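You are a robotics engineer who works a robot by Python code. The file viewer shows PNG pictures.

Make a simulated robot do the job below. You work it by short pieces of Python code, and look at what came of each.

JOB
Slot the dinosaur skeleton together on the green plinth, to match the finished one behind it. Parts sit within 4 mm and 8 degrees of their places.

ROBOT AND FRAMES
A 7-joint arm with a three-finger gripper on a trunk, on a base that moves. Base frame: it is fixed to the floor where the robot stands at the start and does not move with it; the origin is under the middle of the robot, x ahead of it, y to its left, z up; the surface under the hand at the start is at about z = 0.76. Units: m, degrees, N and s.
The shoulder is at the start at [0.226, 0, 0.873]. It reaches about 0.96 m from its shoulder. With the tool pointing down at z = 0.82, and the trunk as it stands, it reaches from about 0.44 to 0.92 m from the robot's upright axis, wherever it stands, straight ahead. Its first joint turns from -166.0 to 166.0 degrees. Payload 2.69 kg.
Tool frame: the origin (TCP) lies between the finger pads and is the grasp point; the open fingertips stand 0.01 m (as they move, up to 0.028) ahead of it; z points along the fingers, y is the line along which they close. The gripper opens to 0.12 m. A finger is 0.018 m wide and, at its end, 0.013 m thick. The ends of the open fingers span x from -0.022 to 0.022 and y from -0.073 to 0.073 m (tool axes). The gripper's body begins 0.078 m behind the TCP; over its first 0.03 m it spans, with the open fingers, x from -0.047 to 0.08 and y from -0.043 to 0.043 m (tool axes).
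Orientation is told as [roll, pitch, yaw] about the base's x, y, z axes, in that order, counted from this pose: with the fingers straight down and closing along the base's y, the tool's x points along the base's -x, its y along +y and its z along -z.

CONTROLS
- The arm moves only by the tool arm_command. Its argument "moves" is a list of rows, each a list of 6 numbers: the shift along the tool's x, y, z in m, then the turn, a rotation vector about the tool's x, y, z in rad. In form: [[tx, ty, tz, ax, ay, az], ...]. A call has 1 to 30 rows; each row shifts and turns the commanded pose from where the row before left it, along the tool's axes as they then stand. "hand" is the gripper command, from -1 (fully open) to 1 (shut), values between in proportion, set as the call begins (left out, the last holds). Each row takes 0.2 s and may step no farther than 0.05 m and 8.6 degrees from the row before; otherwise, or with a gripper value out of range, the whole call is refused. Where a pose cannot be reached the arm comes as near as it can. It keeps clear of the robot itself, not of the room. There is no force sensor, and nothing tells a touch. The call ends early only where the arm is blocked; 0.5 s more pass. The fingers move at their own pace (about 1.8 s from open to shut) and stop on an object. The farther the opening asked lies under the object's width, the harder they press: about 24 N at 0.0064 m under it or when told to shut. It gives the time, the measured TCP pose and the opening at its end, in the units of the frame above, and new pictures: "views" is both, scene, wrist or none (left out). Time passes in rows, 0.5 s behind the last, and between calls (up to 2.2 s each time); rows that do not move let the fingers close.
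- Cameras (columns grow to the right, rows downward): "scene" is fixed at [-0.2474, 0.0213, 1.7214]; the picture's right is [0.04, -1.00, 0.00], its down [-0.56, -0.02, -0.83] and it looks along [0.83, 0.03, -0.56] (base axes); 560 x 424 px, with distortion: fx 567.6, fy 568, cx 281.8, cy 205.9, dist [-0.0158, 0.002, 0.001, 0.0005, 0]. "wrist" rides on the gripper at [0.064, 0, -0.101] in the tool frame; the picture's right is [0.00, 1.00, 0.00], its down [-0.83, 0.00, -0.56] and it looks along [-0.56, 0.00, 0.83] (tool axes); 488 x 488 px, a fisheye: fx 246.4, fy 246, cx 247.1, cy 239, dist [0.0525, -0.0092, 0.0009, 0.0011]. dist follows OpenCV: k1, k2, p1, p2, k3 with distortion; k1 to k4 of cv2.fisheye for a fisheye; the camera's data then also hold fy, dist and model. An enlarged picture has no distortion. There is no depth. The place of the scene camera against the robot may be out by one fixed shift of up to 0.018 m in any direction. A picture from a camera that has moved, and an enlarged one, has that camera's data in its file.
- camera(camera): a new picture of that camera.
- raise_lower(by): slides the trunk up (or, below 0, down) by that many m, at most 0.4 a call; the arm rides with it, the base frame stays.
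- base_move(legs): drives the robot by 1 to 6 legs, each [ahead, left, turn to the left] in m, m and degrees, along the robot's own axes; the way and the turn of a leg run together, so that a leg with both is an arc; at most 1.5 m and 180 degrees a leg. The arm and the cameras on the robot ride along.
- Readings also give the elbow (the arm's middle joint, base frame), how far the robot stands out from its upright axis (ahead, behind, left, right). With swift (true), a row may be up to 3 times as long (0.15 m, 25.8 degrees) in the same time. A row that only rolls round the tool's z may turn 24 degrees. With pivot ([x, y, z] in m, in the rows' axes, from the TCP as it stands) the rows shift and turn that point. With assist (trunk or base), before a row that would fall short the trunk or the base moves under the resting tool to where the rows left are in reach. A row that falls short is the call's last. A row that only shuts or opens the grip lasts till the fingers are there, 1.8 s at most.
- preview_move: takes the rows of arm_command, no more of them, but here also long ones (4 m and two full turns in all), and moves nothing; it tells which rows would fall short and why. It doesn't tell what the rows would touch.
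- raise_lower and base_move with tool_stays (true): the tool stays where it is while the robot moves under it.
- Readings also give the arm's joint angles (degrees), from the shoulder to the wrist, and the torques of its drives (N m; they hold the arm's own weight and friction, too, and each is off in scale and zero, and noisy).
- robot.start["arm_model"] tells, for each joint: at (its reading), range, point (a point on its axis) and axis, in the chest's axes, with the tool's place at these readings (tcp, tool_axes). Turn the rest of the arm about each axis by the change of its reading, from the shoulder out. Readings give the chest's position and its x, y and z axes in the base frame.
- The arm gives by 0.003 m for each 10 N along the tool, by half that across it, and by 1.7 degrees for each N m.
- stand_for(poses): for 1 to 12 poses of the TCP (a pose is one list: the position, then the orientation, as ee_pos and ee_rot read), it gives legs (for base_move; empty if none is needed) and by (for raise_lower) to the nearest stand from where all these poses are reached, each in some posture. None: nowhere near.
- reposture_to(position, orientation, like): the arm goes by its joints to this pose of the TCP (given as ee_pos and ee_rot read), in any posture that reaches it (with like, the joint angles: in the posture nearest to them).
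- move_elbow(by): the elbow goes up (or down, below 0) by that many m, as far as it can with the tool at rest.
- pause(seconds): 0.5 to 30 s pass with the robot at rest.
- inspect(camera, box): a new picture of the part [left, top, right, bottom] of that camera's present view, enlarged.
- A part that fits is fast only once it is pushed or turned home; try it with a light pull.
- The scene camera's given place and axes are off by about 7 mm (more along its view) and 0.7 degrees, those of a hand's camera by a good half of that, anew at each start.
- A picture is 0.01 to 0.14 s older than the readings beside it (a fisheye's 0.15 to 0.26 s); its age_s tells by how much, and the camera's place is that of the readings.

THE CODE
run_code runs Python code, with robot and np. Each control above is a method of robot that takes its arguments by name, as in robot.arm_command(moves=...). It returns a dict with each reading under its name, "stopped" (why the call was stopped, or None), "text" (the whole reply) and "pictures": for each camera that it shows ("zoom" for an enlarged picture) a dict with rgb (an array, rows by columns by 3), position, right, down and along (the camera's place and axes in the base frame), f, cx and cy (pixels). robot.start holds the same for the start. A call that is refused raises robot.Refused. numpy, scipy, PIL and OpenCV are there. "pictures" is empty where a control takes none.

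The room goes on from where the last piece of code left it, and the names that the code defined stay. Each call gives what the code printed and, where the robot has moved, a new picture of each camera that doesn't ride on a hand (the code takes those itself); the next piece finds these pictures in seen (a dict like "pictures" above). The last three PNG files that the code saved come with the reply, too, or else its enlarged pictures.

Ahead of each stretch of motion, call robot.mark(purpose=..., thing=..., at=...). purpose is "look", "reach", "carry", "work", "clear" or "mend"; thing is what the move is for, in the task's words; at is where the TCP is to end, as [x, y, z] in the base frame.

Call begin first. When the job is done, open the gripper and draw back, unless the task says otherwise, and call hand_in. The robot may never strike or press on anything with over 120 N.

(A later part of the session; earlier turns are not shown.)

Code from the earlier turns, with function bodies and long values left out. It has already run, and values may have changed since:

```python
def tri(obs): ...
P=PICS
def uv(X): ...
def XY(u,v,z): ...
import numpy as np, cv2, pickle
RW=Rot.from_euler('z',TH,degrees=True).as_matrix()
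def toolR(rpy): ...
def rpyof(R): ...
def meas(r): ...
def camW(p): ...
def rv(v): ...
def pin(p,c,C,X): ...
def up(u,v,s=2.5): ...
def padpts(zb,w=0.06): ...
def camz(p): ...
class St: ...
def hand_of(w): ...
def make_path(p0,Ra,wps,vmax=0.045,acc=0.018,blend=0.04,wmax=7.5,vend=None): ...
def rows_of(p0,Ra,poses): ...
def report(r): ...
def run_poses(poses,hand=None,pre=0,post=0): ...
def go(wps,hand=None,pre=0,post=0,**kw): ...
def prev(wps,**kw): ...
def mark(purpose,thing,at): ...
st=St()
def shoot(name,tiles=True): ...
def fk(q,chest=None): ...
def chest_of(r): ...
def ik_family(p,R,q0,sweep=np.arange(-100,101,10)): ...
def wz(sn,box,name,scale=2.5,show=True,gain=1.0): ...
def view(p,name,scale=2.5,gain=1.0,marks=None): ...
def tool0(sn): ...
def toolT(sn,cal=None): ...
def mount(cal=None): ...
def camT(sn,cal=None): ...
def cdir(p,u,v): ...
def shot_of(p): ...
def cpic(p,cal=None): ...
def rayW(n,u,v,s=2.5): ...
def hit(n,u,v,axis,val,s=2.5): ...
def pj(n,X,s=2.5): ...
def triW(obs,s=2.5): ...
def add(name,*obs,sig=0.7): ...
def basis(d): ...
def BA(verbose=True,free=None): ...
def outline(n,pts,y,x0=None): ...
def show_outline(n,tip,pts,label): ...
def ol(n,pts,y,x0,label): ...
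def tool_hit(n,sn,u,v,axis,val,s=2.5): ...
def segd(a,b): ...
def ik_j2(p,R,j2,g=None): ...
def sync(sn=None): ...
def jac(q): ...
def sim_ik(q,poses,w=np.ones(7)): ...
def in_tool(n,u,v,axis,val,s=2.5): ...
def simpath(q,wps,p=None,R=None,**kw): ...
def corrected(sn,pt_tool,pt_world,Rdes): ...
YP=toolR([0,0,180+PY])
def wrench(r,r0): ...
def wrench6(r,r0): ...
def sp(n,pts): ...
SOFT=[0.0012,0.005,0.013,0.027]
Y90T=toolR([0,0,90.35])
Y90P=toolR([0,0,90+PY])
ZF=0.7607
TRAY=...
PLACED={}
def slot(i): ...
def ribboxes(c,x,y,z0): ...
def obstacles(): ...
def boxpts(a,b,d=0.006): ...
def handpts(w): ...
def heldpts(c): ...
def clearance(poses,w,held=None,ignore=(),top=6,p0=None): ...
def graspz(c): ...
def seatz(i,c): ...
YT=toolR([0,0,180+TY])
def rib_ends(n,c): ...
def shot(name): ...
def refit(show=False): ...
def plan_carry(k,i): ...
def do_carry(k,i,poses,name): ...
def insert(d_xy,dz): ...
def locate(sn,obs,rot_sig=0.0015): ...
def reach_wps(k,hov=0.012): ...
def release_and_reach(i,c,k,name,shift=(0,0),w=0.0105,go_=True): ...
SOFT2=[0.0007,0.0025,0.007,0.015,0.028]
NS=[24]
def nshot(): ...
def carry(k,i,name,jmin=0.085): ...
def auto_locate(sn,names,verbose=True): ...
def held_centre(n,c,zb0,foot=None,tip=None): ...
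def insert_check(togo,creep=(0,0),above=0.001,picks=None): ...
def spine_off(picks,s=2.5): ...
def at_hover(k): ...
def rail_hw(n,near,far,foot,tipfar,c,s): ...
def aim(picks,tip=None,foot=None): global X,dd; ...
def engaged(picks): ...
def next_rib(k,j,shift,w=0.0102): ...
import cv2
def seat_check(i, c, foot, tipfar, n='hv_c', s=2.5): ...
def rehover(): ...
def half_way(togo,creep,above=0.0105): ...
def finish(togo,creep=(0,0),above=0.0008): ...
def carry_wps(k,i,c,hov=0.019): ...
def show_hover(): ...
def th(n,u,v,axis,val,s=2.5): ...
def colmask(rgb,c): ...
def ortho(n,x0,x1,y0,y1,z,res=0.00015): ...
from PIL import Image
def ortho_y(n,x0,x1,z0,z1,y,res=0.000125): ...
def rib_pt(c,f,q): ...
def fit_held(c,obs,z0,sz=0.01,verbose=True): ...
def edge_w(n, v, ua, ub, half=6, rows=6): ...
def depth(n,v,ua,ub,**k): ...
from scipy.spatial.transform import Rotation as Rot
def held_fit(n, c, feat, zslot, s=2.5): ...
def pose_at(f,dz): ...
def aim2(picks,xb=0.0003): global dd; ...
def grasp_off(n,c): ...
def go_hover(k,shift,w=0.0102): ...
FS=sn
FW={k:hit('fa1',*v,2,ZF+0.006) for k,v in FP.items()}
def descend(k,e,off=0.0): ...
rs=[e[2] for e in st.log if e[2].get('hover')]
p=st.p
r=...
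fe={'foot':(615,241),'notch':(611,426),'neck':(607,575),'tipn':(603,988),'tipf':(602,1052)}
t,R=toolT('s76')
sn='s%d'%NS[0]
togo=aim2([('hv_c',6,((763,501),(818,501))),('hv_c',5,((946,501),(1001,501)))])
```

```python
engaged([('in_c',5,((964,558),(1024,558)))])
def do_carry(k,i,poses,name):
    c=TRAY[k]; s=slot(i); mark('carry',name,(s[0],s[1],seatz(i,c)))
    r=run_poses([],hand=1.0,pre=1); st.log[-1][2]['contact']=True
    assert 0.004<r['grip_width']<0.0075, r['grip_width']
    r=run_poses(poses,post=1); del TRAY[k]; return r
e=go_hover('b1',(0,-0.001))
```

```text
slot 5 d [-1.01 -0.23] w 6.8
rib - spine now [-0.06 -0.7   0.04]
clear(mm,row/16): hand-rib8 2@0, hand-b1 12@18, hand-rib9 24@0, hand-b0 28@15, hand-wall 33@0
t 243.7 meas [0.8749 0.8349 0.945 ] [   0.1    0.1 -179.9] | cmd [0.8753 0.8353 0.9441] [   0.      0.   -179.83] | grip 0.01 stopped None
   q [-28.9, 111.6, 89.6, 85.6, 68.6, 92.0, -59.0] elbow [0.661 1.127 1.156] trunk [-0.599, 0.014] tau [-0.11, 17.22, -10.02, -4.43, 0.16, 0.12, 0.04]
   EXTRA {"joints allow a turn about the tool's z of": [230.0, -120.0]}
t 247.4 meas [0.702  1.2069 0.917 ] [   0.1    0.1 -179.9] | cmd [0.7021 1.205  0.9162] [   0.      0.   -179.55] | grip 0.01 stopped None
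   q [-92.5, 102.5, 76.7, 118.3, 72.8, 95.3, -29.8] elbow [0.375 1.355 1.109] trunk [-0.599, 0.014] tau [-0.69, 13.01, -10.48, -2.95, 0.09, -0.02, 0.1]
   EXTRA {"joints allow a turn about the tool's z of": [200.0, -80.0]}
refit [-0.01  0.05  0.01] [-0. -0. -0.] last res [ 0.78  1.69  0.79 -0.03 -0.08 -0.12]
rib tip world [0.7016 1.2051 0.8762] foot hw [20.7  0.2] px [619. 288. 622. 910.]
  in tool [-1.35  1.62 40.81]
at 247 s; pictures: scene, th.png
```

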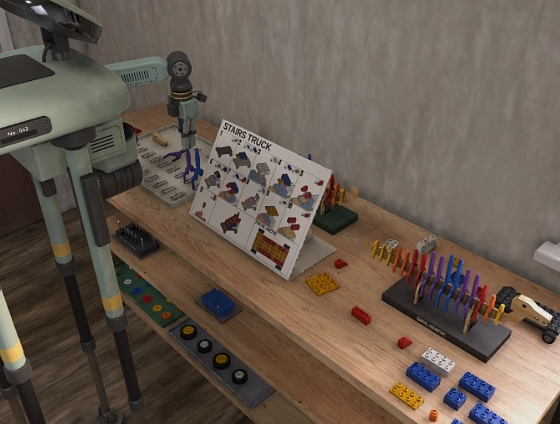

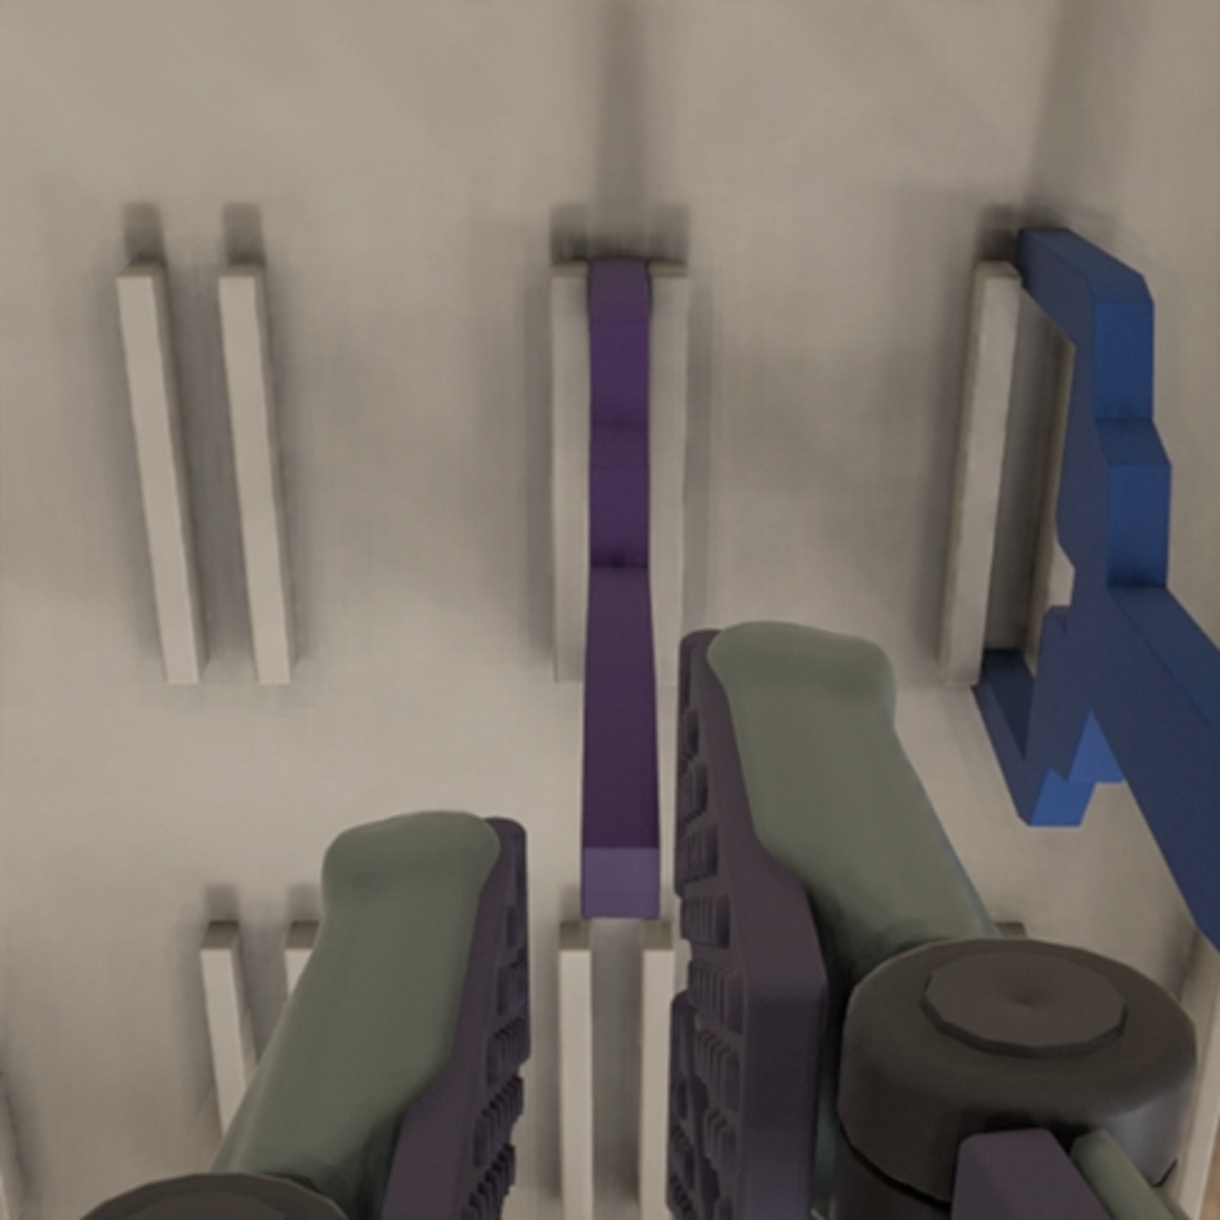

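```python
_cw=carry_wps
OFFX=[0.0]
def carry_wps(k,i,c,hov=0.019):
    w=_cw(k,i,c,hov); sh=np.array([-OFFX[0],0,0])
    return w[:2]+[(tuple(np.array(x[0])+sh),)+tuple(x[1:]) for x in w[2:]]
e=np.array([-0.002,0.55*e[1],e[2]])
e=descend('b1',e,off=-0.003); OFFX[0]=-0.003
view(P['gr'],'gr',2.5,1.3)
if abs(e[1])<0.002 and carry('b1',4,'purple rib'): show_hover()
```

```text
t 248.7 meas [0.7034 1.2049 0.8702] [   0.1    0.1 -179.9] | cmd [0.7031 1.2042 0.8704] [   0.      0.   -179.55] | grip 0.019 stopped None
   q [-92.5, 99.5, 82.1, 120.8, 77.8, 91.7, -31.0] elbow [0.373 1.357 1.086] trunk [-0.599, 0.014] tau [-0.14, 13.29, -10.32, -2.34, 0.15, -0.11, -0.04]
   EXTRA {"joints allow a turn about the tool's z of": [200.0, -130.0]}
rib tip world [0.7087 1.2061 0.8762] foot hw [14.6  0.3] px [ 572.  252.  561. 1000.]
  in tool [ 4.88 -0.87 -6.23]
refit [ 0.01  0.02 -0.01] [ 0. -0. -0.] last res [ 0.74  1.03 -0.44 -0.1  -0.07 -0.15]
zb 0.10847975328081061
clear(mm,row/24): part-spine 0@20, hand-rib3 3@26, part-legs 5@25, hand-b0 12@0, part-rib3 16@25, hand-rib2 31@26
n 21 end q [-19. 112.  94.  80.  67.  90. -62.] j2 range 100.0 122.0 j6 max 106.0 card min 0.14 at 20
t 249.5 meas [0.7035 1.2048 0.8701] [   0.1    0.1 -179.9] | cmd [0.7031 1.2042 0.8704] [   0.      0.   -179.56] | grip 0.0062 stopped None
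   q [-92.5, 99.5, 82.1, 120.8, 77.9, 91.7, -31.0] elbow [0.373 1.357 1.086] trunk [-0.599, 0.014] tau [-0.15, 13.36, -10.16, -2.57, 0.09, 0.0, 0.04]
   EXTRA {"joints allow a turn about the tool's z of": [200.0, -130.0]}
t 254.6 meas [0.8725 0.7705 0.9385] [   0.1    0.1 -179.9] | cmd [0.8735 0.7705 0.9382] [   0.      0.   -179.83] | grip 0.0062 stopped None
   q [-19.6, 110.6, 91.1, 80.4, 69.6, 92.3, -62.9] elbow [0.677 1.074 1.147] trunk [-0.599, 0.014] tau [-0.05, 18.28, -10.44, -3.96, 0.18, -0.11, 0.02]
   EXTRA {"joints allow a turn about the tool's z of": [230.0, -110.0]}
s80 n [30 27  0 35] d [-0.59  0.56 -1.13] [ 0.04 -0.01  0.02] rms 0.16 -> [0.8729 0.7709 0.9373] [  -0.      0.07 -179.68]
err [-0.5542  0.4001 -0.8661]
at 255 s; pictures: scene, gr.png, hv_w.png, hv_c.png
```

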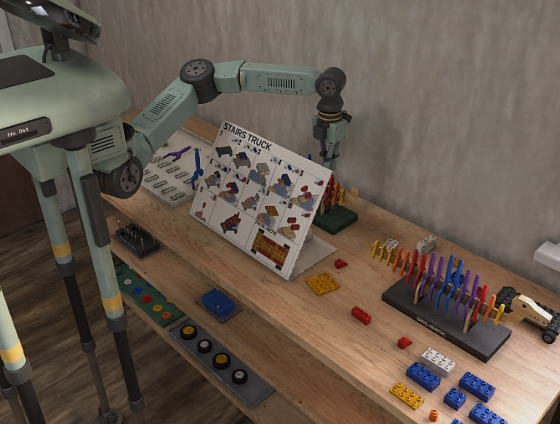

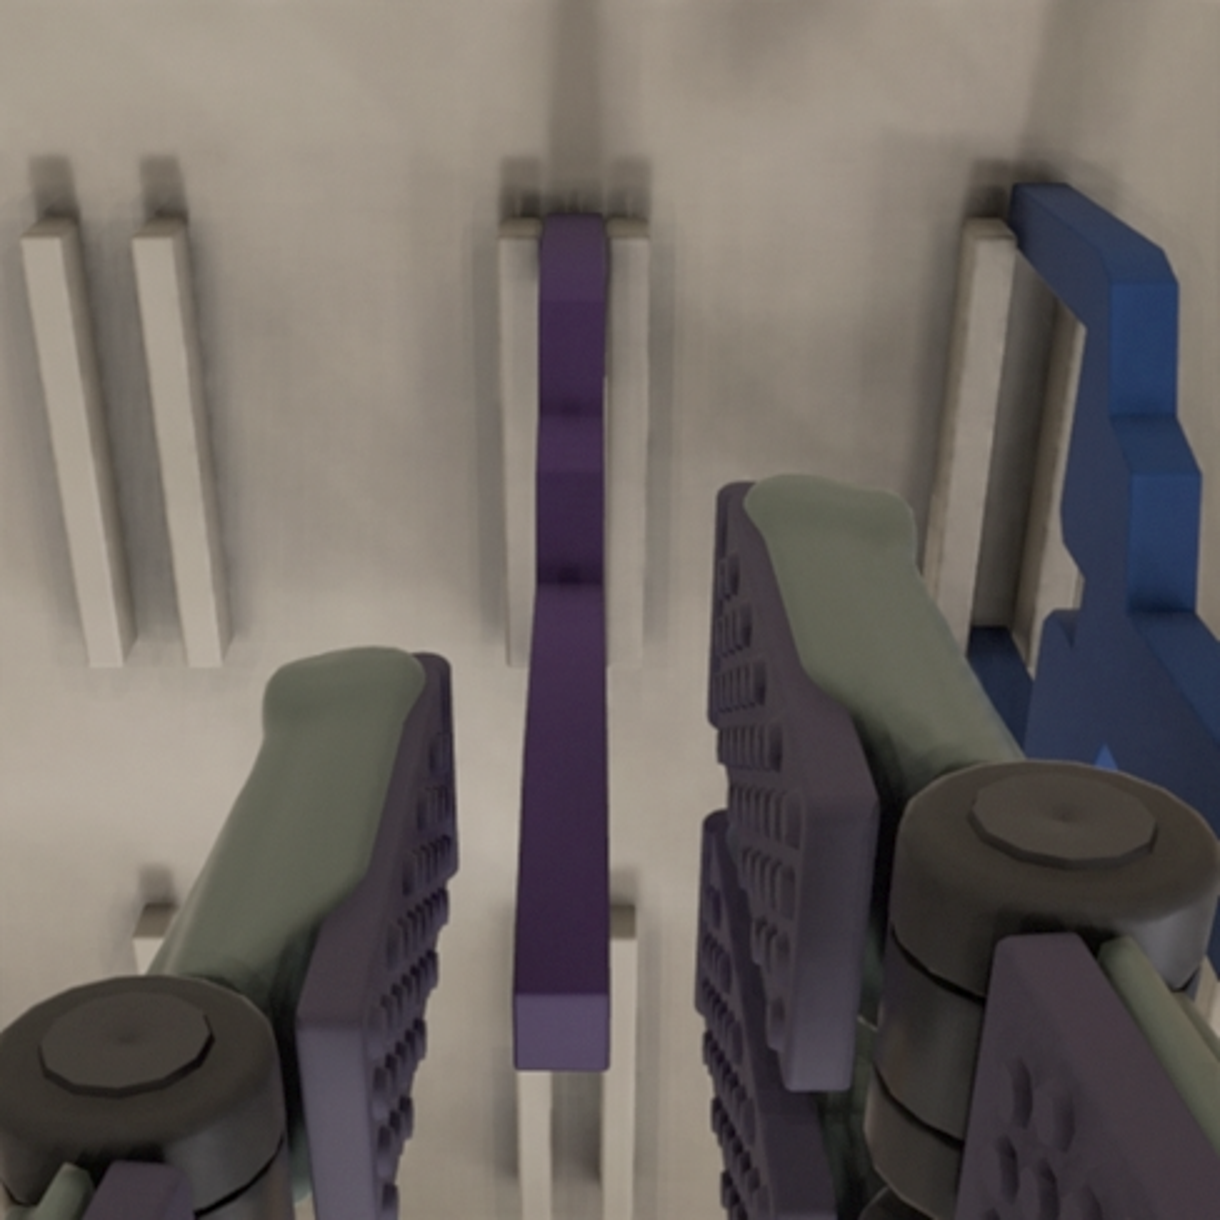

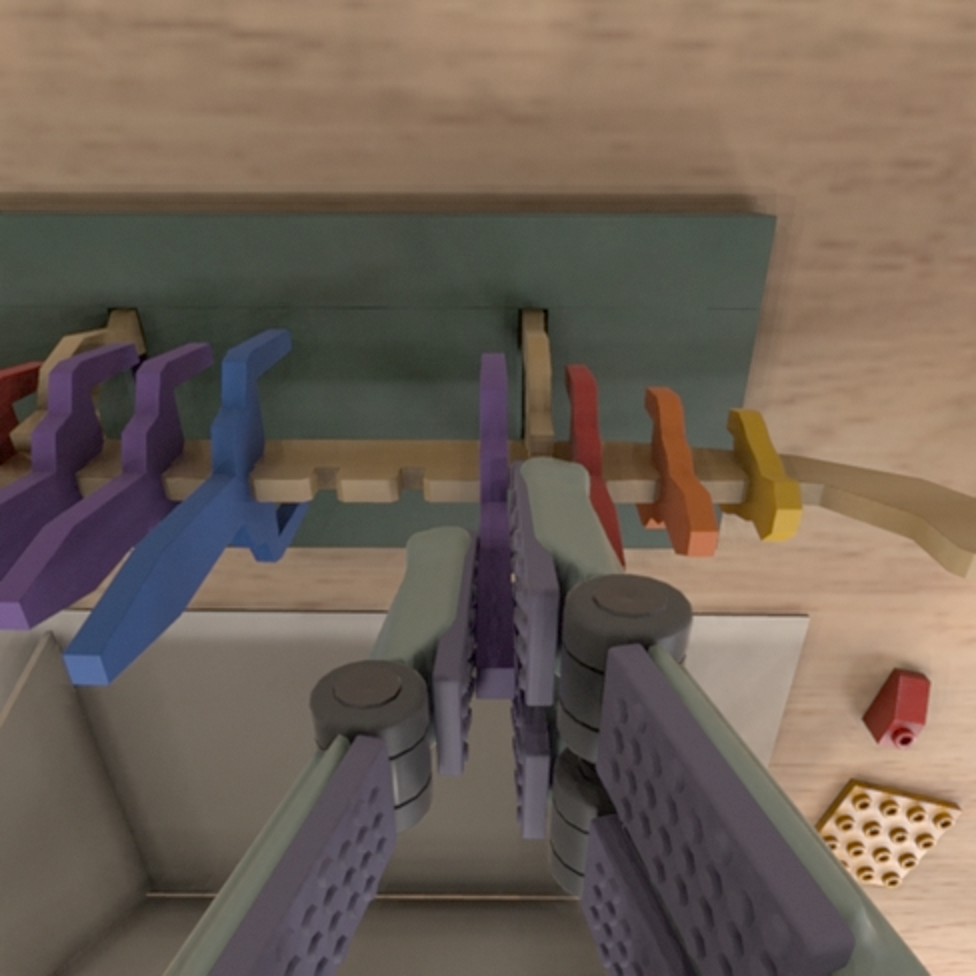

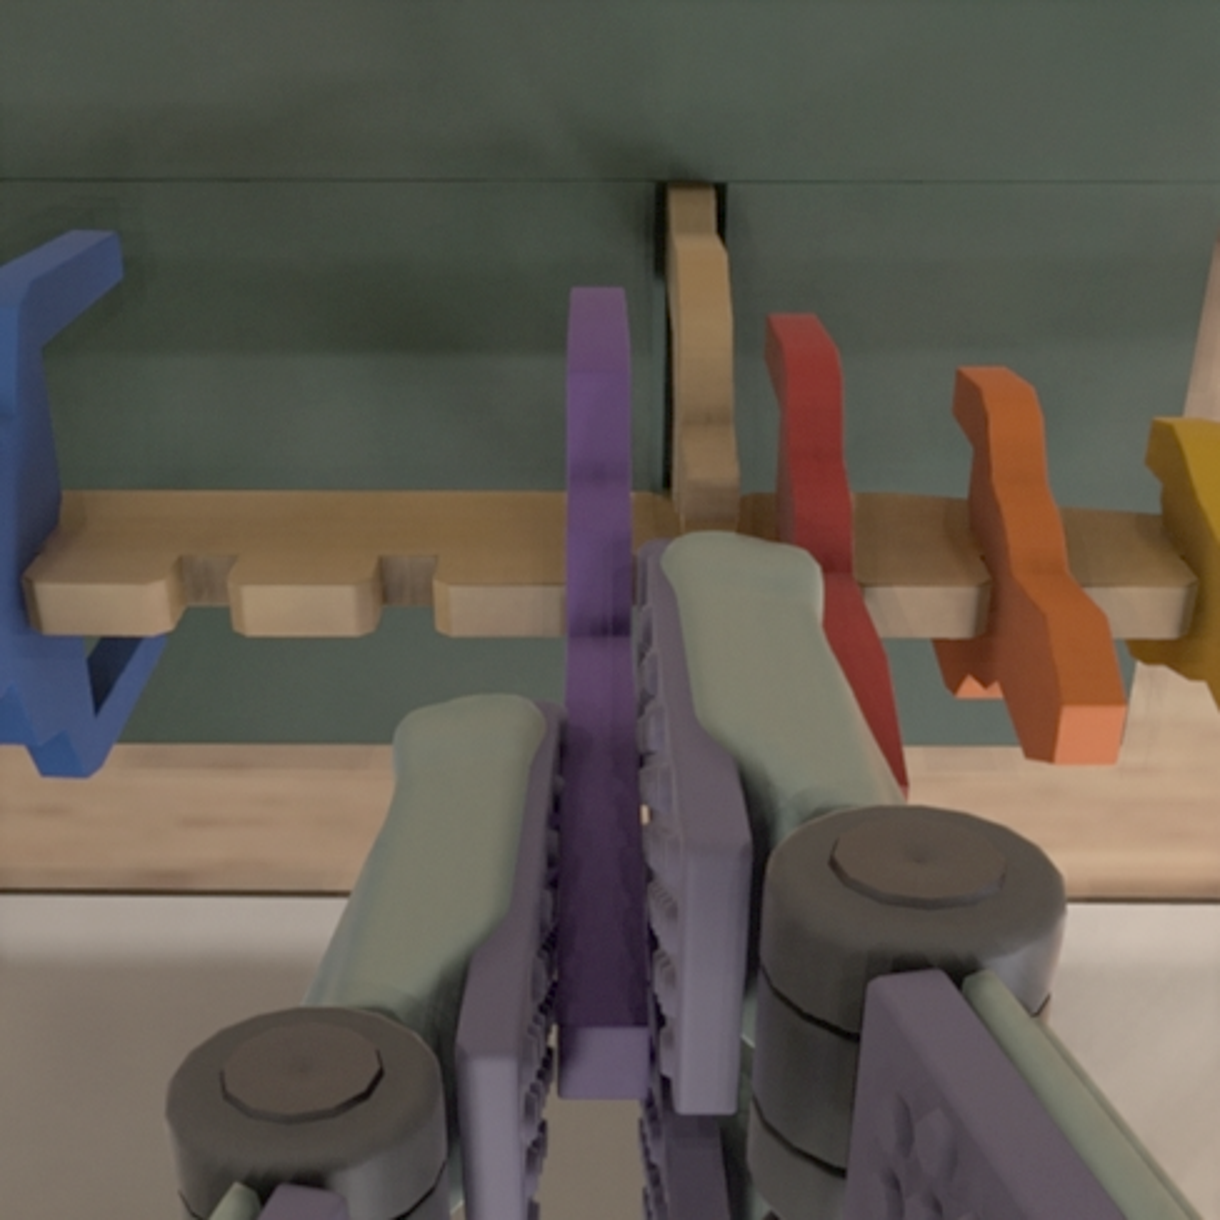

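```python
print(held_fit('gr','P',{'foot':(573,214),'notch':(571,413),'neck':(570,581),'tipn':(562,994),'tipf':(562,1071)},st.zb-0.0436))
X,al=held_fit('hv_c','P',{'foot':(598,288),'notch':(599,478),'neck':(600,636),'tipn':(603,1027),'tipf':(603,1098)},st.zb-0.0436)
togo=aim2([('hv_c',5,((379,556),(438,556))),('hv_c',6,((178,555),(238,555)))])
seat_check(3,'R',(793,314),(793,314)); seat_check(2,'O',(982,367),(1086,765)); seat_check(7,'B',(266,330),(91,685),'hv_w',2)
```

```text
held: x -0.41 y -1.03 turn 0.49 [ 0.09 -0.14 -0.    0.24 -0.19]
(array([-0.0004, -0.001 ,  0.0649]), np.float64(0.008542230205776088))
held: x -1.11 y -0.43 turn 0.01 [ 0.14 -0.15 -0.09  0.29 -0.2 ]
slot 5 d [-0.52 -0.18] w 6.5
slot 6 d [-0.6  -0.17] w 6.6
to go [ -2.28  -1.   -20.15] hover err [-0.55  0.4  -0.87]
rib 3 foot [ 0.1 -0. ] tip [42.9  9.2] (if seated)
rib 2 foot [-0.4  0.4] tip [0.6 0.3] (if seated)
rib 7 foot [-0.6  2.9] tip [-0.1 -0.5] (if seated)
at 255 s; pictures: none, as the robot has not moved
```

```python
insert_check(togo,creep=(0.0002,0.0002),above=0.0002)
view(P['in_c'],'in_c',2.5,1.5)
```

```text
t 256.1 meas [0.8709 0.7693 0.9189] [   0.1    0.1 -179.9] | cmd [0.871  0.7693 0.9182] [   0.      0.   -179.83] | grip 0.0062 stopped None
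   q [-19.9, 109.3, 92.2, 82.1, 70.7, 90.5, -63.7] elbow [0.679 1.076 1.14 ] trunk [-0.599, 0.014] tau [-0.67, 18.22, -10.05, -4.03, 0.15, -0.08, -0.01]
   EXTRA {"joints allow a turn about the tool's z of": [230.0, -110.0]}
force [-0.1 -1.   0.3]
s81 n [30 28  0 41] d [-0.13  0.26  0.25] [-0.    0.    0.01] rms 0.17 -> [0.8714 0.7699 0.9192] [   0.      0.08 -179.68]
rib against the slot as it stood (mm) [ 0.73 -0.04  1.97] cmd err [0.37 0.56 0.91]
at 256 s; pictures: scene, in_c.png
```

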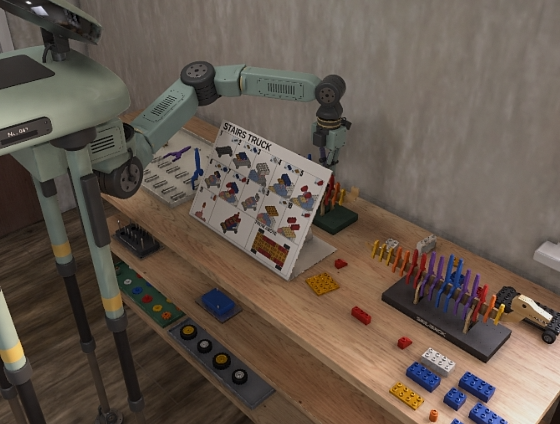

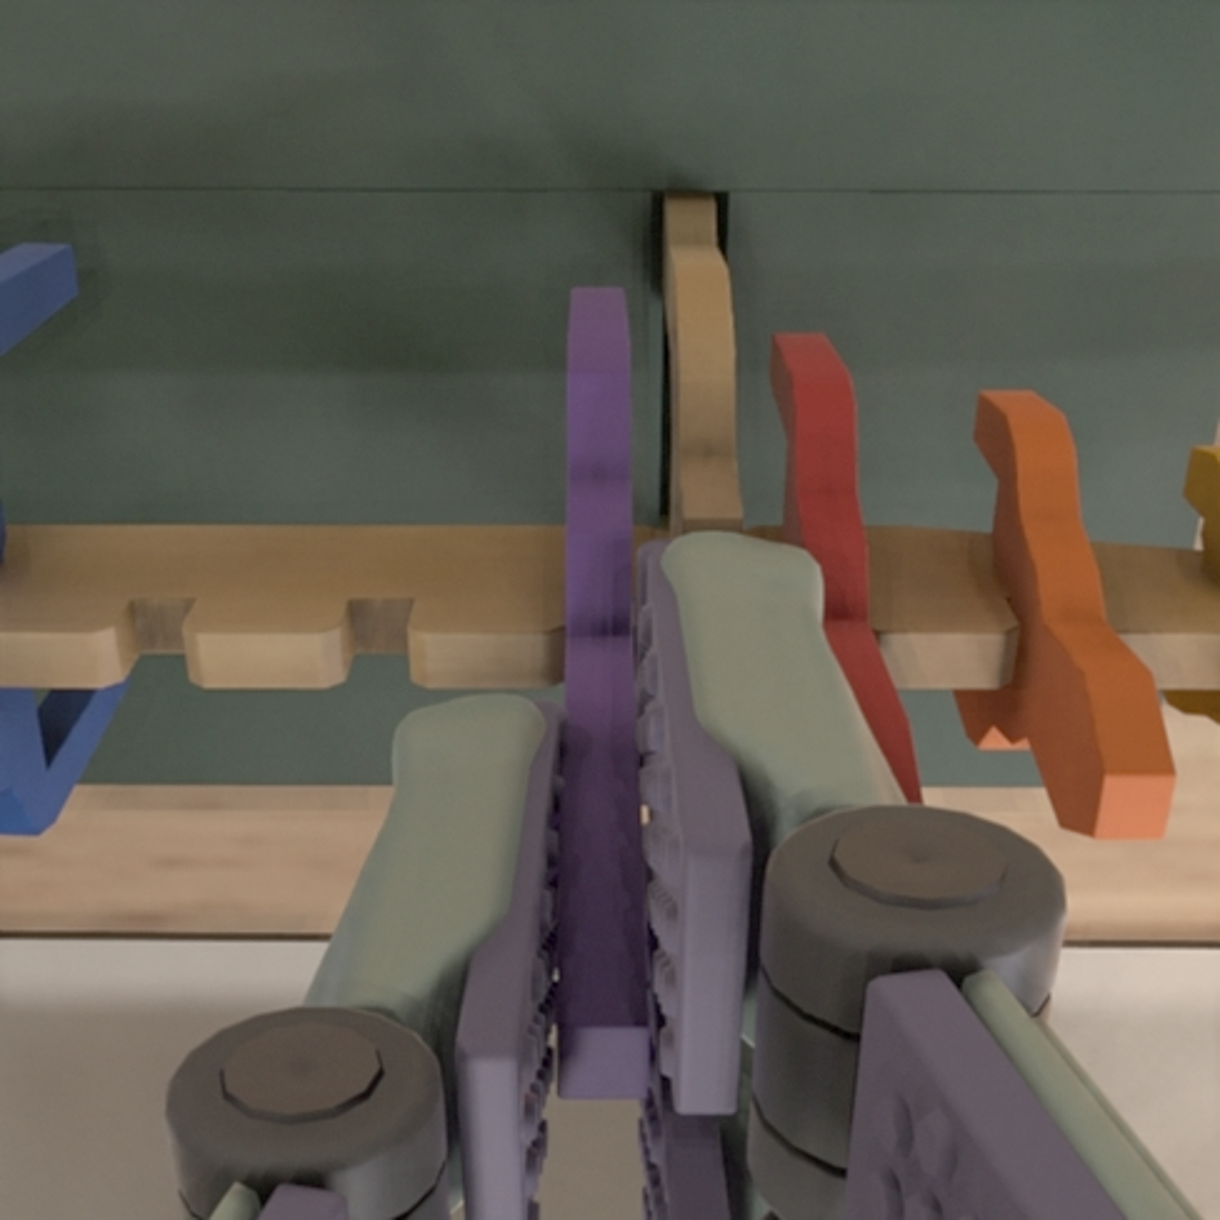

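```python
engaged([('in_c',5,((348,599),(414,599))),('in_c',6,((131,599),(195,599)))])
view(P['tw1'],'tw1',2,1.3); view(P[FS],'full',2,1.3)
for pt in [(540,68),(678,68),(1060,68),(35,600)]: print(hit('fa1',*pt,2,ZF).round(4))
pts=fk(st.r['joint angles'])[2]; print(np.round(pts,3)); print(st.r['robot x, y, heading'],st.r['stands out'], RW.T@np.array([*st.r['robot x, y, heading'][:2],0]))
print(robot.start['arm_model'] if False else [j['range'] for j in robot.start['arm_model']['joints']] if isinstance(robot.start['arm_model'],dict) and 'joints' in robot.start['arm_model'] else robot.start['arm_model'])
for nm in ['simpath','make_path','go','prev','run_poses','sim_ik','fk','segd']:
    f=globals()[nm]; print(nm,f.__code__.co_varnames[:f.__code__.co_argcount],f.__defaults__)
print(YT,YP,Y90T,Y90P,SOFT,SOFT2)
```

```text
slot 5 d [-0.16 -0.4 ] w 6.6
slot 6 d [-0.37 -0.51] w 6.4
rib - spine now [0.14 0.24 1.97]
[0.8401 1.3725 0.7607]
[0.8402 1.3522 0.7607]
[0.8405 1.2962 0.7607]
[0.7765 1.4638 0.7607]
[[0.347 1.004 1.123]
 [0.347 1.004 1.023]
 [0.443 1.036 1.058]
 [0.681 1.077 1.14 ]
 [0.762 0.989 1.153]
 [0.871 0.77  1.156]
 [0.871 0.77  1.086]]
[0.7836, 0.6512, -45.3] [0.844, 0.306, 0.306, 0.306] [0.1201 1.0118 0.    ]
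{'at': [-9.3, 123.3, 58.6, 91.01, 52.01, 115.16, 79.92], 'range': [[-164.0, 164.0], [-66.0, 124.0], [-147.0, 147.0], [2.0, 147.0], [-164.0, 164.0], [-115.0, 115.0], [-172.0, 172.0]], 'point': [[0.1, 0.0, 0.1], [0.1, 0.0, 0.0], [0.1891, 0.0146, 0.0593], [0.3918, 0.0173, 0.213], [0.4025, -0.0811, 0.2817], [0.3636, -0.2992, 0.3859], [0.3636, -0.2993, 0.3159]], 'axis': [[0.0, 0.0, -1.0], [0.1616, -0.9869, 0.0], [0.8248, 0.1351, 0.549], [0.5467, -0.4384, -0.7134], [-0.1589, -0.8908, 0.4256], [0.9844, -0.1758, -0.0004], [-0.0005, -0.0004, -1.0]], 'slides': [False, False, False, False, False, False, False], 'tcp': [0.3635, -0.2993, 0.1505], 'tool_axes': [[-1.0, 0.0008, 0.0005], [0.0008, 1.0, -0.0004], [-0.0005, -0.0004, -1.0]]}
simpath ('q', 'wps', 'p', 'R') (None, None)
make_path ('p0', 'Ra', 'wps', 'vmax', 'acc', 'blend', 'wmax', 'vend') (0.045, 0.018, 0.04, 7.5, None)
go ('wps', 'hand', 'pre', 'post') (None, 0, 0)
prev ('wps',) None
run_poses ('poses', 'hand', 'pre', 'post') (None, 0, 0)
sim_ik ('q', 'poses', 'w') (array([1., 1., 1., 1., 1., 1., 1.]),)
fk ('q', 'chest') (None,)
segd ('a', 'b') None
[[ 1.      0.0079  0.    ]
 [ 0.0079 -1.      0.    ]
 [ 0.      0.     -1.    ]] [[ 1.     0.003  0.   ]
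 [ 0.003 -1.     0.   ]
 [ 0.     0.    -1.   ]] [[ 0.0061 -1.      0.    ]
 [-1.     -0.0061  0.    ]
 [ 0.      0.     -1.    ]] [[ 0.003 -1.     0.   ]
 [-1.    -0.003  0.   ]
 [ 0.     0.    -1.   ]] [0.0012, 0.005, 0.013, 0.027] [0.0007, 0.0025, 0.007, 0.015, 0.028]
at 256 s; pictures: tw1.png, full.png
```

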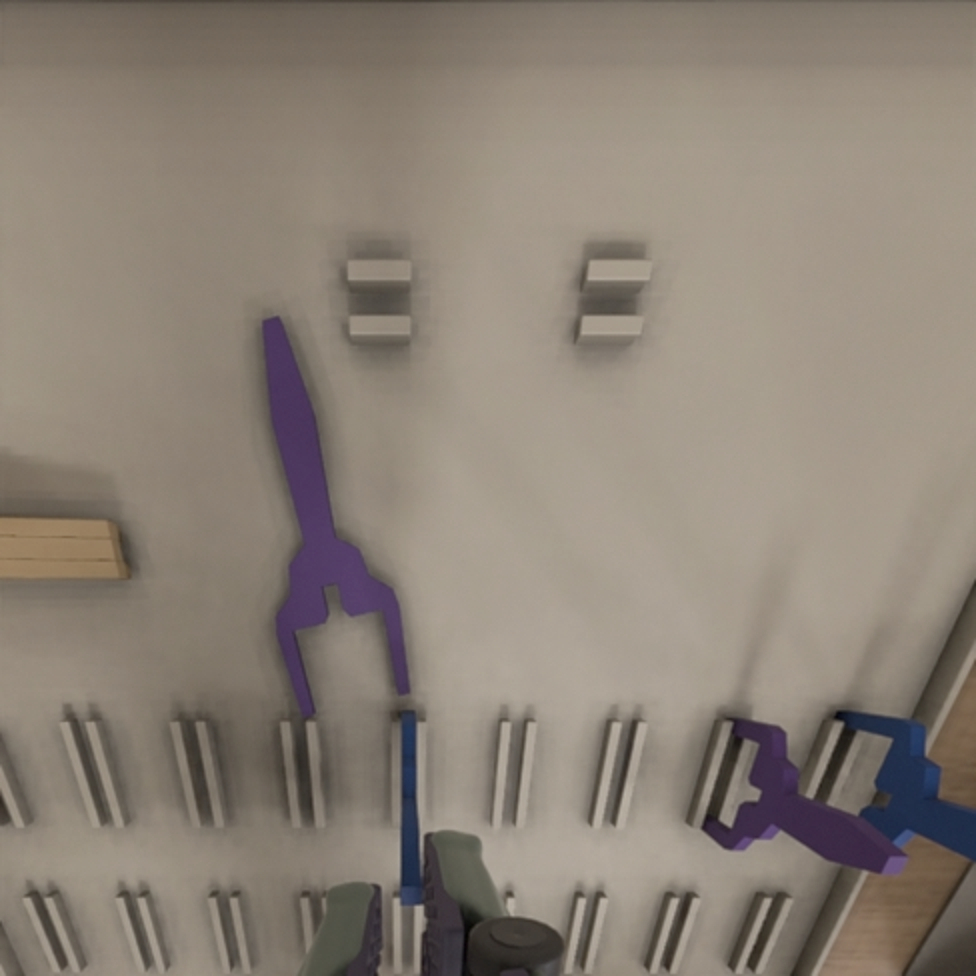

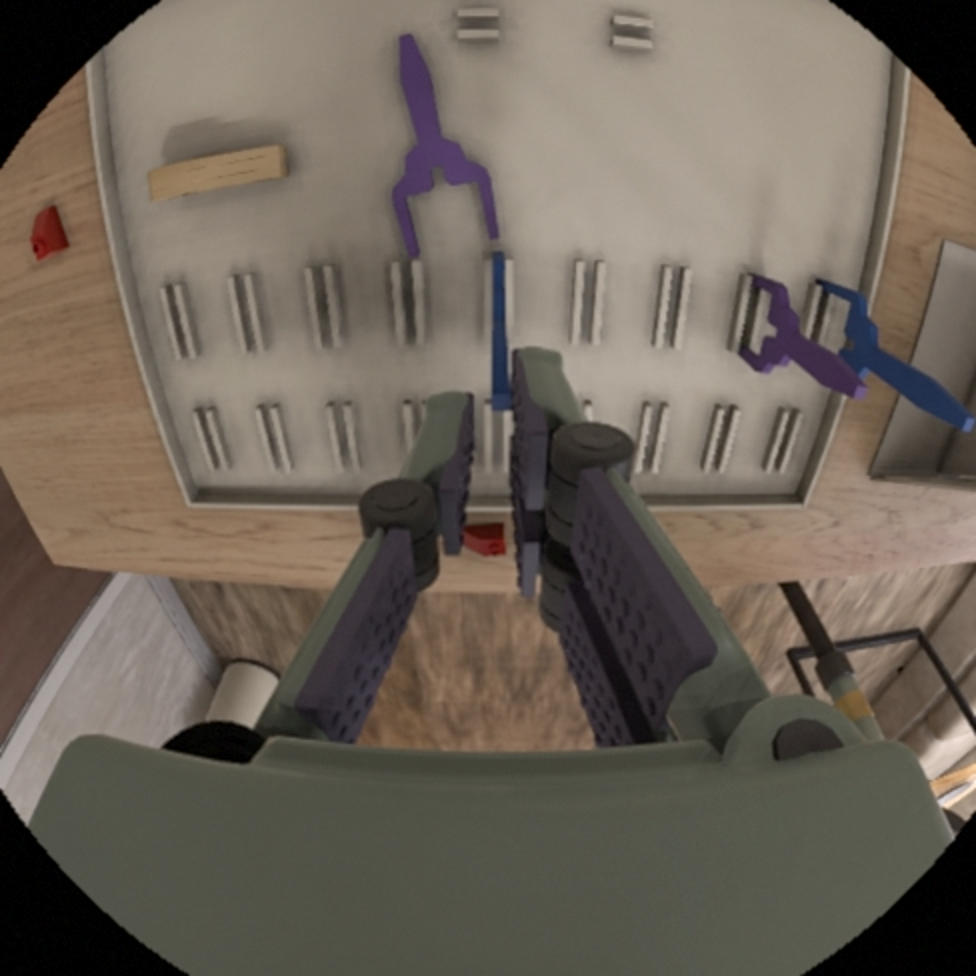

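```python
r=robot.inspect(camera='scene',box=[285,60,385,175]); P['sp4']=r['pictures']['zoom']; 
im=np.clip(cv2.resize(P['sp4']['rgb'],None,fx=2.5,fy=2.5,interpolation=cv2.INTER_CUBIC)*1.5,0,255).astype(np.uint8)
t,R=toolT('s81')
def draw(im,n,Xs,col,s=2.5):
    uv_=np.array(pj(n,np.array(Xs),s)).reshape(-1,2)
    for a,b in zip(uv_[:-1],uv_[1:]): cv2.line(im,tuple(int(x) for x in a),tuple(int(x) for x in b),col,1)
for z in (-0.078,-0.108): draw(im,'sp4',[t+R@np.array([x,y,z]) for x,y in [(-0.047,-0.043),(-0.047,0.043),(0.08,0.043),(0.08,-0.043),(-0.047,-0.043)]],(255,255,0))
for z in (-0.165,-0.236): draw(im,'sp4',[t+R@np.array([0.05*np.cos(a),0.05*np.sin(a),z]) for a in np.linspace(0,6.3,30)],(0,255,255))
draw(im,'sp4',[t,t+R@np.array([0,0,-0.29])],(255,0,0))
Image.fromarray(im).save('hand.png')
```

```text
at 256 s; pictures: hand.png
```

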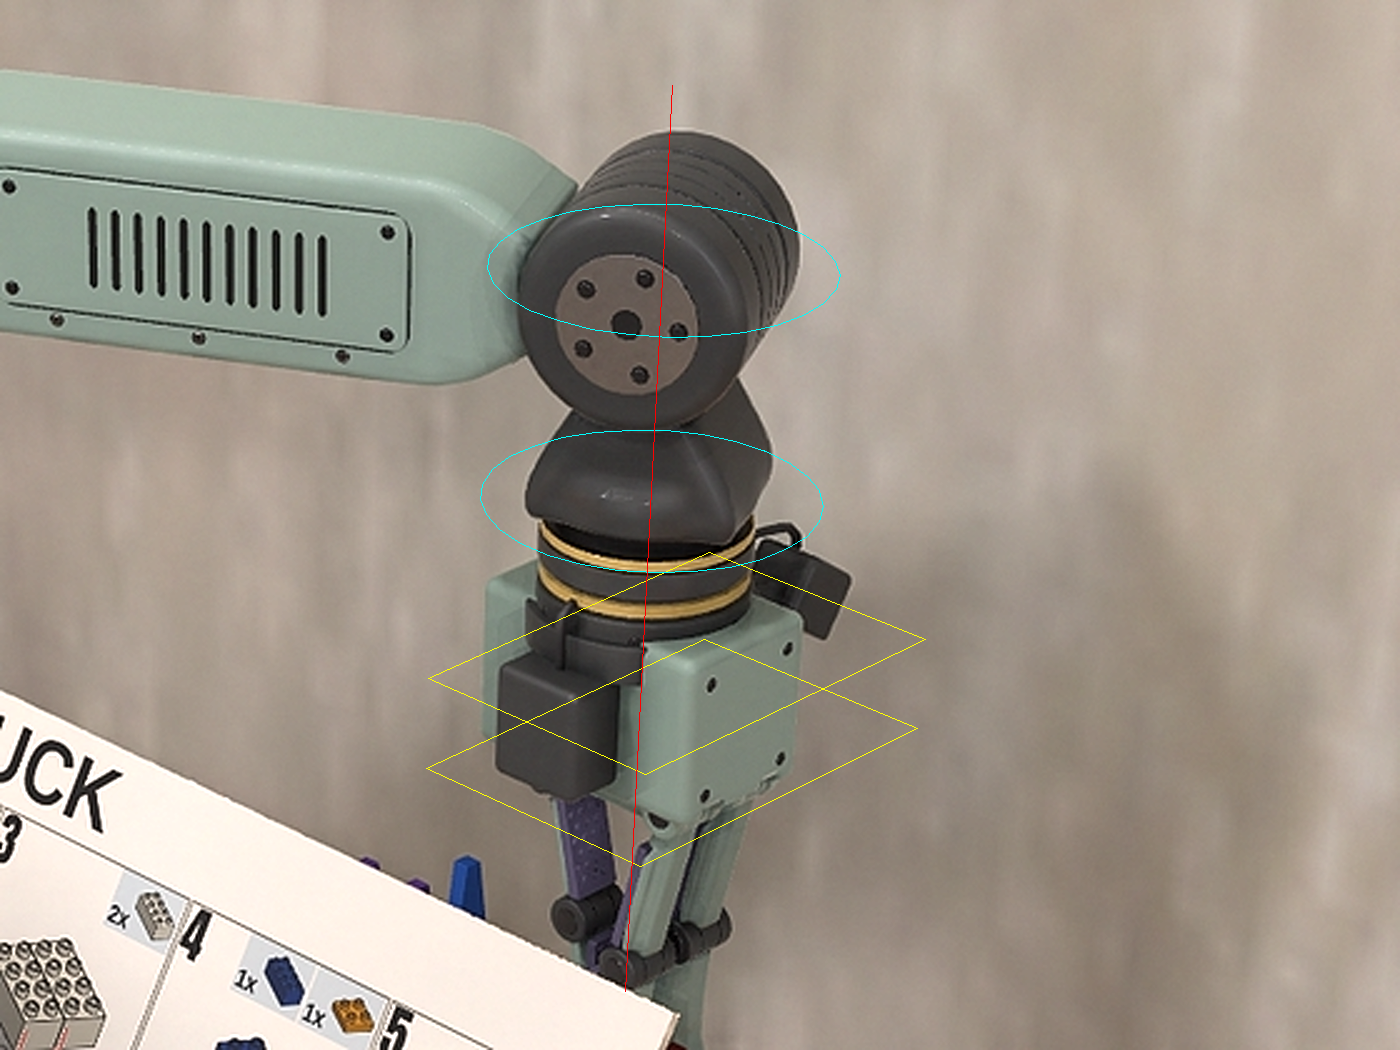

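```python
fc=0.5*(FW['footL']+FW['footR']); tc=0.5*(FW['tipL']+FW['tipR']); ax=(tc-fc)/np.linalg.norm(tc-fc); phi=np.degrees(np.arctan2(ax[1],ax[0])); G=tc-ax*(0.1153-0.0815); print(phi,G)
RF=toolR([0,0,180+phi]); print(RF.round(3))
Ry=lambda a: Rot.from_rotvec([0,np.radians(a),0]).as_matrix(); Rz=lambda a: Rot.from_rotvec([0,0,np.radians(a)]).as_matrix()
p=st.p
w1=[((p[0],p[1],1.002),None,0.022),((0.86,1.15,1.002),YT,0.09),((G[0],G[1],0.93),RF,0.06),((G[0],G[1],ZF+0.0265+0.022),RF)]
poses1=make_path(st.p,st.R,w1,vend=SOFT2); cl=clearance(poses1,0.0102,ignore=('rib4',)); Q1=simpath(st.r['joint angles'],w1)
pg=np.array([G[0],G[1],ZF+0.0265])
def pitch_path(p0,R0,pe,Re,n=13):
    rv_=Rot.from_matrix(R0.T@Re).as_rotvec(); out=[(p0+[0,0,0.003],R0),(p0+[0,0,0.012],R0)]
    for k in range(1,n+1):
        s=k/n; f=np.interp(s,[0,1/n,2/n,1-2/n,1-1/n,1],[0,0.035,0.11,0.89,0.965,1]); Rk=R0@Rot.from_rotvec(rv_*f).as_matrix()
        th_=np.radians(90*f); z=ZF+0.0815*np.sin(th_)+0.0265*np.cos(th_)+np.interp(s,[0,0.3,0.7,1],[0.016,0.028,0.022,0.008])
        out.append((np.array([*(p0[:2]*(1-f)+pe[:2]*f),z]),Rk))
    return out
for ph,pe in [(phi,np.array([0.79,1.375,0])),(25,np.array([0.79,1.385,0])),(0,np.array([0.79,1.375,0]))]:
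    RU=toolR([0,0,180+ph])@Ry(90); pp=pitch_path(pg,RF,pe,RU)
    Q=sim_ik(Q1[-1],[(pg,RF)]+pp); Q=np.array(Q); print(ph,'end q',Q[-1].round(0),'min',Q.min(0).round(0),'max',Q.max(0).round(0),'max step',np.abs(np.diff(Q,axis=0)).max(0).round(0)); print(np.round(fk(Q[-1])[2],3)[2:])
```

```text
11.497837834562167 [0.811  1.391  0.7667]
[[ 0.98   0.199  0.   ]
 [ 0.199 -0.98   0.   ]
 [ 0.     0.    -1.   ]]
clear(mm,row/23): hand-rib3 0@0, hand-fallen 15@25, hand-rib2 22@0, hand-spine 28@0, hand-rib7 32@4, hand-wall 37@0
n 21 end q [-80.  94.  92.  78.  85.  89. -10.] j2 range 94.0 115.0 j6 max 100.0 card min 0.129 at 0
11.497837834562167 end q [-128.   52.   98.  119.  144.   13.  -16.] min [-128.   52.   85.   78.   86.   13.  -24.] max [-80.  94.  98. 122. 144.  88. -10.] max step [5. 7. 3. 7. 7. 8. 3.]
[[0.297 1.073 0.956]
 [0.21  1.251 0.796]
 [0.322 1.295 0.799]
 [0.559 1.328 0.85 ]
 [0.628 1.342 0.85 ]]
25 end q [-127.   44.   98.  124.  181.   26.  -44.] min [-127.   44.   87.   78.   86.   26.  -46.] max [-80.  94.  98. 126. 181.  88. -10.] max step [ 5.  9.  2.  7. 12.  7.  5.]
[[0.303 1.065 0.945]
 [0.232 1.224 0.759]
 [0.346 1.261 0.773]
 [0.577 1.286 0.85 ]
 [0.64  1.315 0.85 ]]
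0 end q [-126.   48.   90.  112.   79.   23.   49.] min [-126.   48.   83.   78.   79.   21.  -13.] max [-80.  94.  94. 116. 107.  88.  49.] max step [ 5.  6.  3.  6. 13.  8. 19.]
[[0.301 1.07  0.95 ]
 [0.225 1.243 0.78 ]
 [0.329 1.304 0.788]
 [0.555 1.375 0.85 ]
 [0.625 1.375 0.85 ]]
at 256 s; pictures: none, as the robot has not moved
```

```python
def pitch_path(p0,R0,pe,Re,extra=0):
    rv_=Rot.from_matrix(R0.T@Re).as_rotvec(); n=int(np.ceil(np.degrees(np.linalg.norm(rv_))/7.5))+2+extra; out=[(p0+[0,0,0.003],R0),(p0+[0,0,0.012],R0)]
    wts=np.ones(n); wts[0]=wts[-1]=0.35; wts[1]=wts[-2]=0.75; fs=np.cumsum(wts)/wts.sum()
    body=np.array([[-0.0815,-0.025,0.0265],[-0.0815,0.025,0.0265],[0.034,0,0.0265],[-0.022,0.02,0.028],[-0.022,-0.02,0.028]])
    for f in fs:
        Rk=R0@Rot.from_rotvec(rv_*f).as_matrix(); z=ZF-(body@Rk.T)[:,2].min()+np.interp(f,[0,0.25,0.75,1],[0.016,0.030,0.024,0.008])
        out.append((np.array([*(p0[:2]*(1-f)+pe[:2]*f),z]),Rk))
    return out
for ph,pe in [(-15,(0.79,1.36)),(-30,(0.79,1.35)),(-45,(0.79,1.33)),(-60,(0.79,1.30)),(-90,(0.81,1.24)),(60,(0.80,1.40)),(90,(0.83,1.43))]:
    RU=toolR([0,0,180+ph])@Ry(90); pp=pitch_path(pg,RF,np.array(pe),RU)
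    Q=sim_ik(Q1[-1],[(pg,RF)]+pp); Q=np.array(Q); pts=fk(Q[-1])[2]
    print(ph,len(pp),'end q',Q[-1].round(0),'j6 min',Q[:,5].min().round(0),'max',Q[:,5].max().round(0),'max step',np.abs(np.diff(Q,axis=0)).max(0).round(0),'elbow',pts[3].round(2),'wrist',pts[5].round(2))
```

```text
-15 17 end q [-118.   40.   75.  104.   68.   48.   62.] j6 min 44.0 max 88.0 max step [ 5.  7.  3.  5.  6.  5. 12.] elbow [0.27 1.23 0.75] wrist [0.56 1.42 0.85]
-30 17 end q [-108.   43.   66.   92.   58.   64.   70.] j6 min 58.0 max 88.0 max step [ 5.  6.  3.  5.  5.  4. 10.] elbow [0.3  1.26 0.77] wrist [0.59 1.47 0.85]
-45 18 end q [-100.   47.   62.   82.   51.   79.   76.] j6 min 68.0 max 88.0 max step [4. 4. 3. 4. 4. 3. 8.] elbow [0.34 1.28 0.79] wrist [0.62 1.5  0.85]
-60 19 end q [-91.  51.  61.  73.  46.  91.  80.] j6 min 75.0 max 91.0 max step [4. 4. 3. 4. 3. 3. 7.] elbow [0.38 1.3  0.81] wrist [0.67 1.5  0.85]
-90 21 end q [-69.  61.  60.  50.  40. 116.  89.] j6 min 84.0 max 116.0 max step [4. 3. 3. 5. 3. 4. 6.] elbow [0.5  1.29 0.87] wrist [0.81 1.48 0.85]
60 18 end q [ -93.   78.  111.  120.  200.   92. -102.] j6 min 69.0 max 92.0 max step [ 3.  3.  3.  7. 10.  4.  8.] elbow [0.37 1.35 0.94] wrist [0.68 1.2  0.85]
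90 20 end q [ -66.   91.  117.   93.  167.  115. -120.] j6 min 77.0 max 115.0 max step [3. 2. 3. 5. 7. 5. 8.] elbow [0.53 1.32 1.01] wrist [0.83 1.19 0.85]
at 256 s; pictures: none, as the robot has not moved
```

```python
PLACED[4]='P'; p0=st.p.copy(); p1=p0+[0,0.001,0]
w1=[((p1[0],p1[1],1.002),None,0.022),((0.86,1.15,1.002),YT,0.09),((G[0],G[1],0.93),RF,0.06),((G[0],G[1],ZF+0.0265+0.028),RF)]
poses1=make_path(p1,st.R,w1,vend=SOFT2); cl=clearance(poses1,0.0102,ignore=('rib4',),top=8)
print([np.round(p[0],3).tolist() for p in poses1[:8]])
mark('clear','purple rib',p1+[0,0,0.04])
r=run_poses([(p1,st.R)],hand=hand_of(0.0102),pre=1); st.log[-1][2]['contact']=True
assert r['grip_width']>0.009
mark('mend','fallen purple rib',(G[0],G[1],ZF+0.0265))
r=run_poses(poses1,post=1)
sn=nshot(); refit(True); wz(sn,[170,90,325,260],'fh',show=False); view(P['fh'],'fh',2.5,1.4)
```

```text
clear(mm,row/23): hand-rib3 0@0, hand-fallen 21@25, hand-rib2 22@0, hand-spine 28@0, hand-rib7 31@4, hand-wall 37@0, hand-legs 38@0, hand-rib1 45@0
[[0.871, 0.77, 0.931], [0.871, 0.77, 0.961], [0.871, 0.782, 1.001], [0.869, 0.827, 1.002], [0.868, 0.871, 1.002], [0.867, 0.916, 1.002], [0.865, 0.961, 1.002], [0.864, 1.005, 1.002]]
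t 257.1 meas [0.8731 0.7699 0.918 ] [   0.1    0.1 -179.9] | cmd [0.871  0.7703 0.9182] [   0.      0.   -179.83] | grip 0.01 stopped None
   q [-19.9, 109.3, 92.2, 82.0, 70.7, 90.5, -63.6] elbow [0.679 1.076 1.14 ] trunk [-0.599, 0.014] tau [-0.57, 18.18, -10.5, -3.94, 0.07, -0.02, 0.07]
   EXTRA {"joints allow a turn about the tool's z of": [230.0, -110.0]}
t 261.9 meas [0.8126 1.3918 0.8153] [   0.2    0.2 -168.7] | cmd [0.811  1.391  0.8152] [   0.     0.  -168.5] | grip 0.01 stopped None
   q [-80.0, 94.8, 91.8, 77.2, 84.7, 89.0, -9.9] elbow [0.455 1.35  1.047] trunk [-0.599, 0.014] tau [-0.53, 20.61, -10.92, -1.24, 0.1, -0.05, 0.01]
   EXTRA {"joints allow a turn about the tool's z of": [180.0, -160.0]}
refit [0.05 0.04 0.01] [ 0.   -0.01 -0.  ] last res [ 2.01  1.36 -0.25 -0.15 -0.19 -0.07]
at 262 s; pictures: scene, fh.png
```

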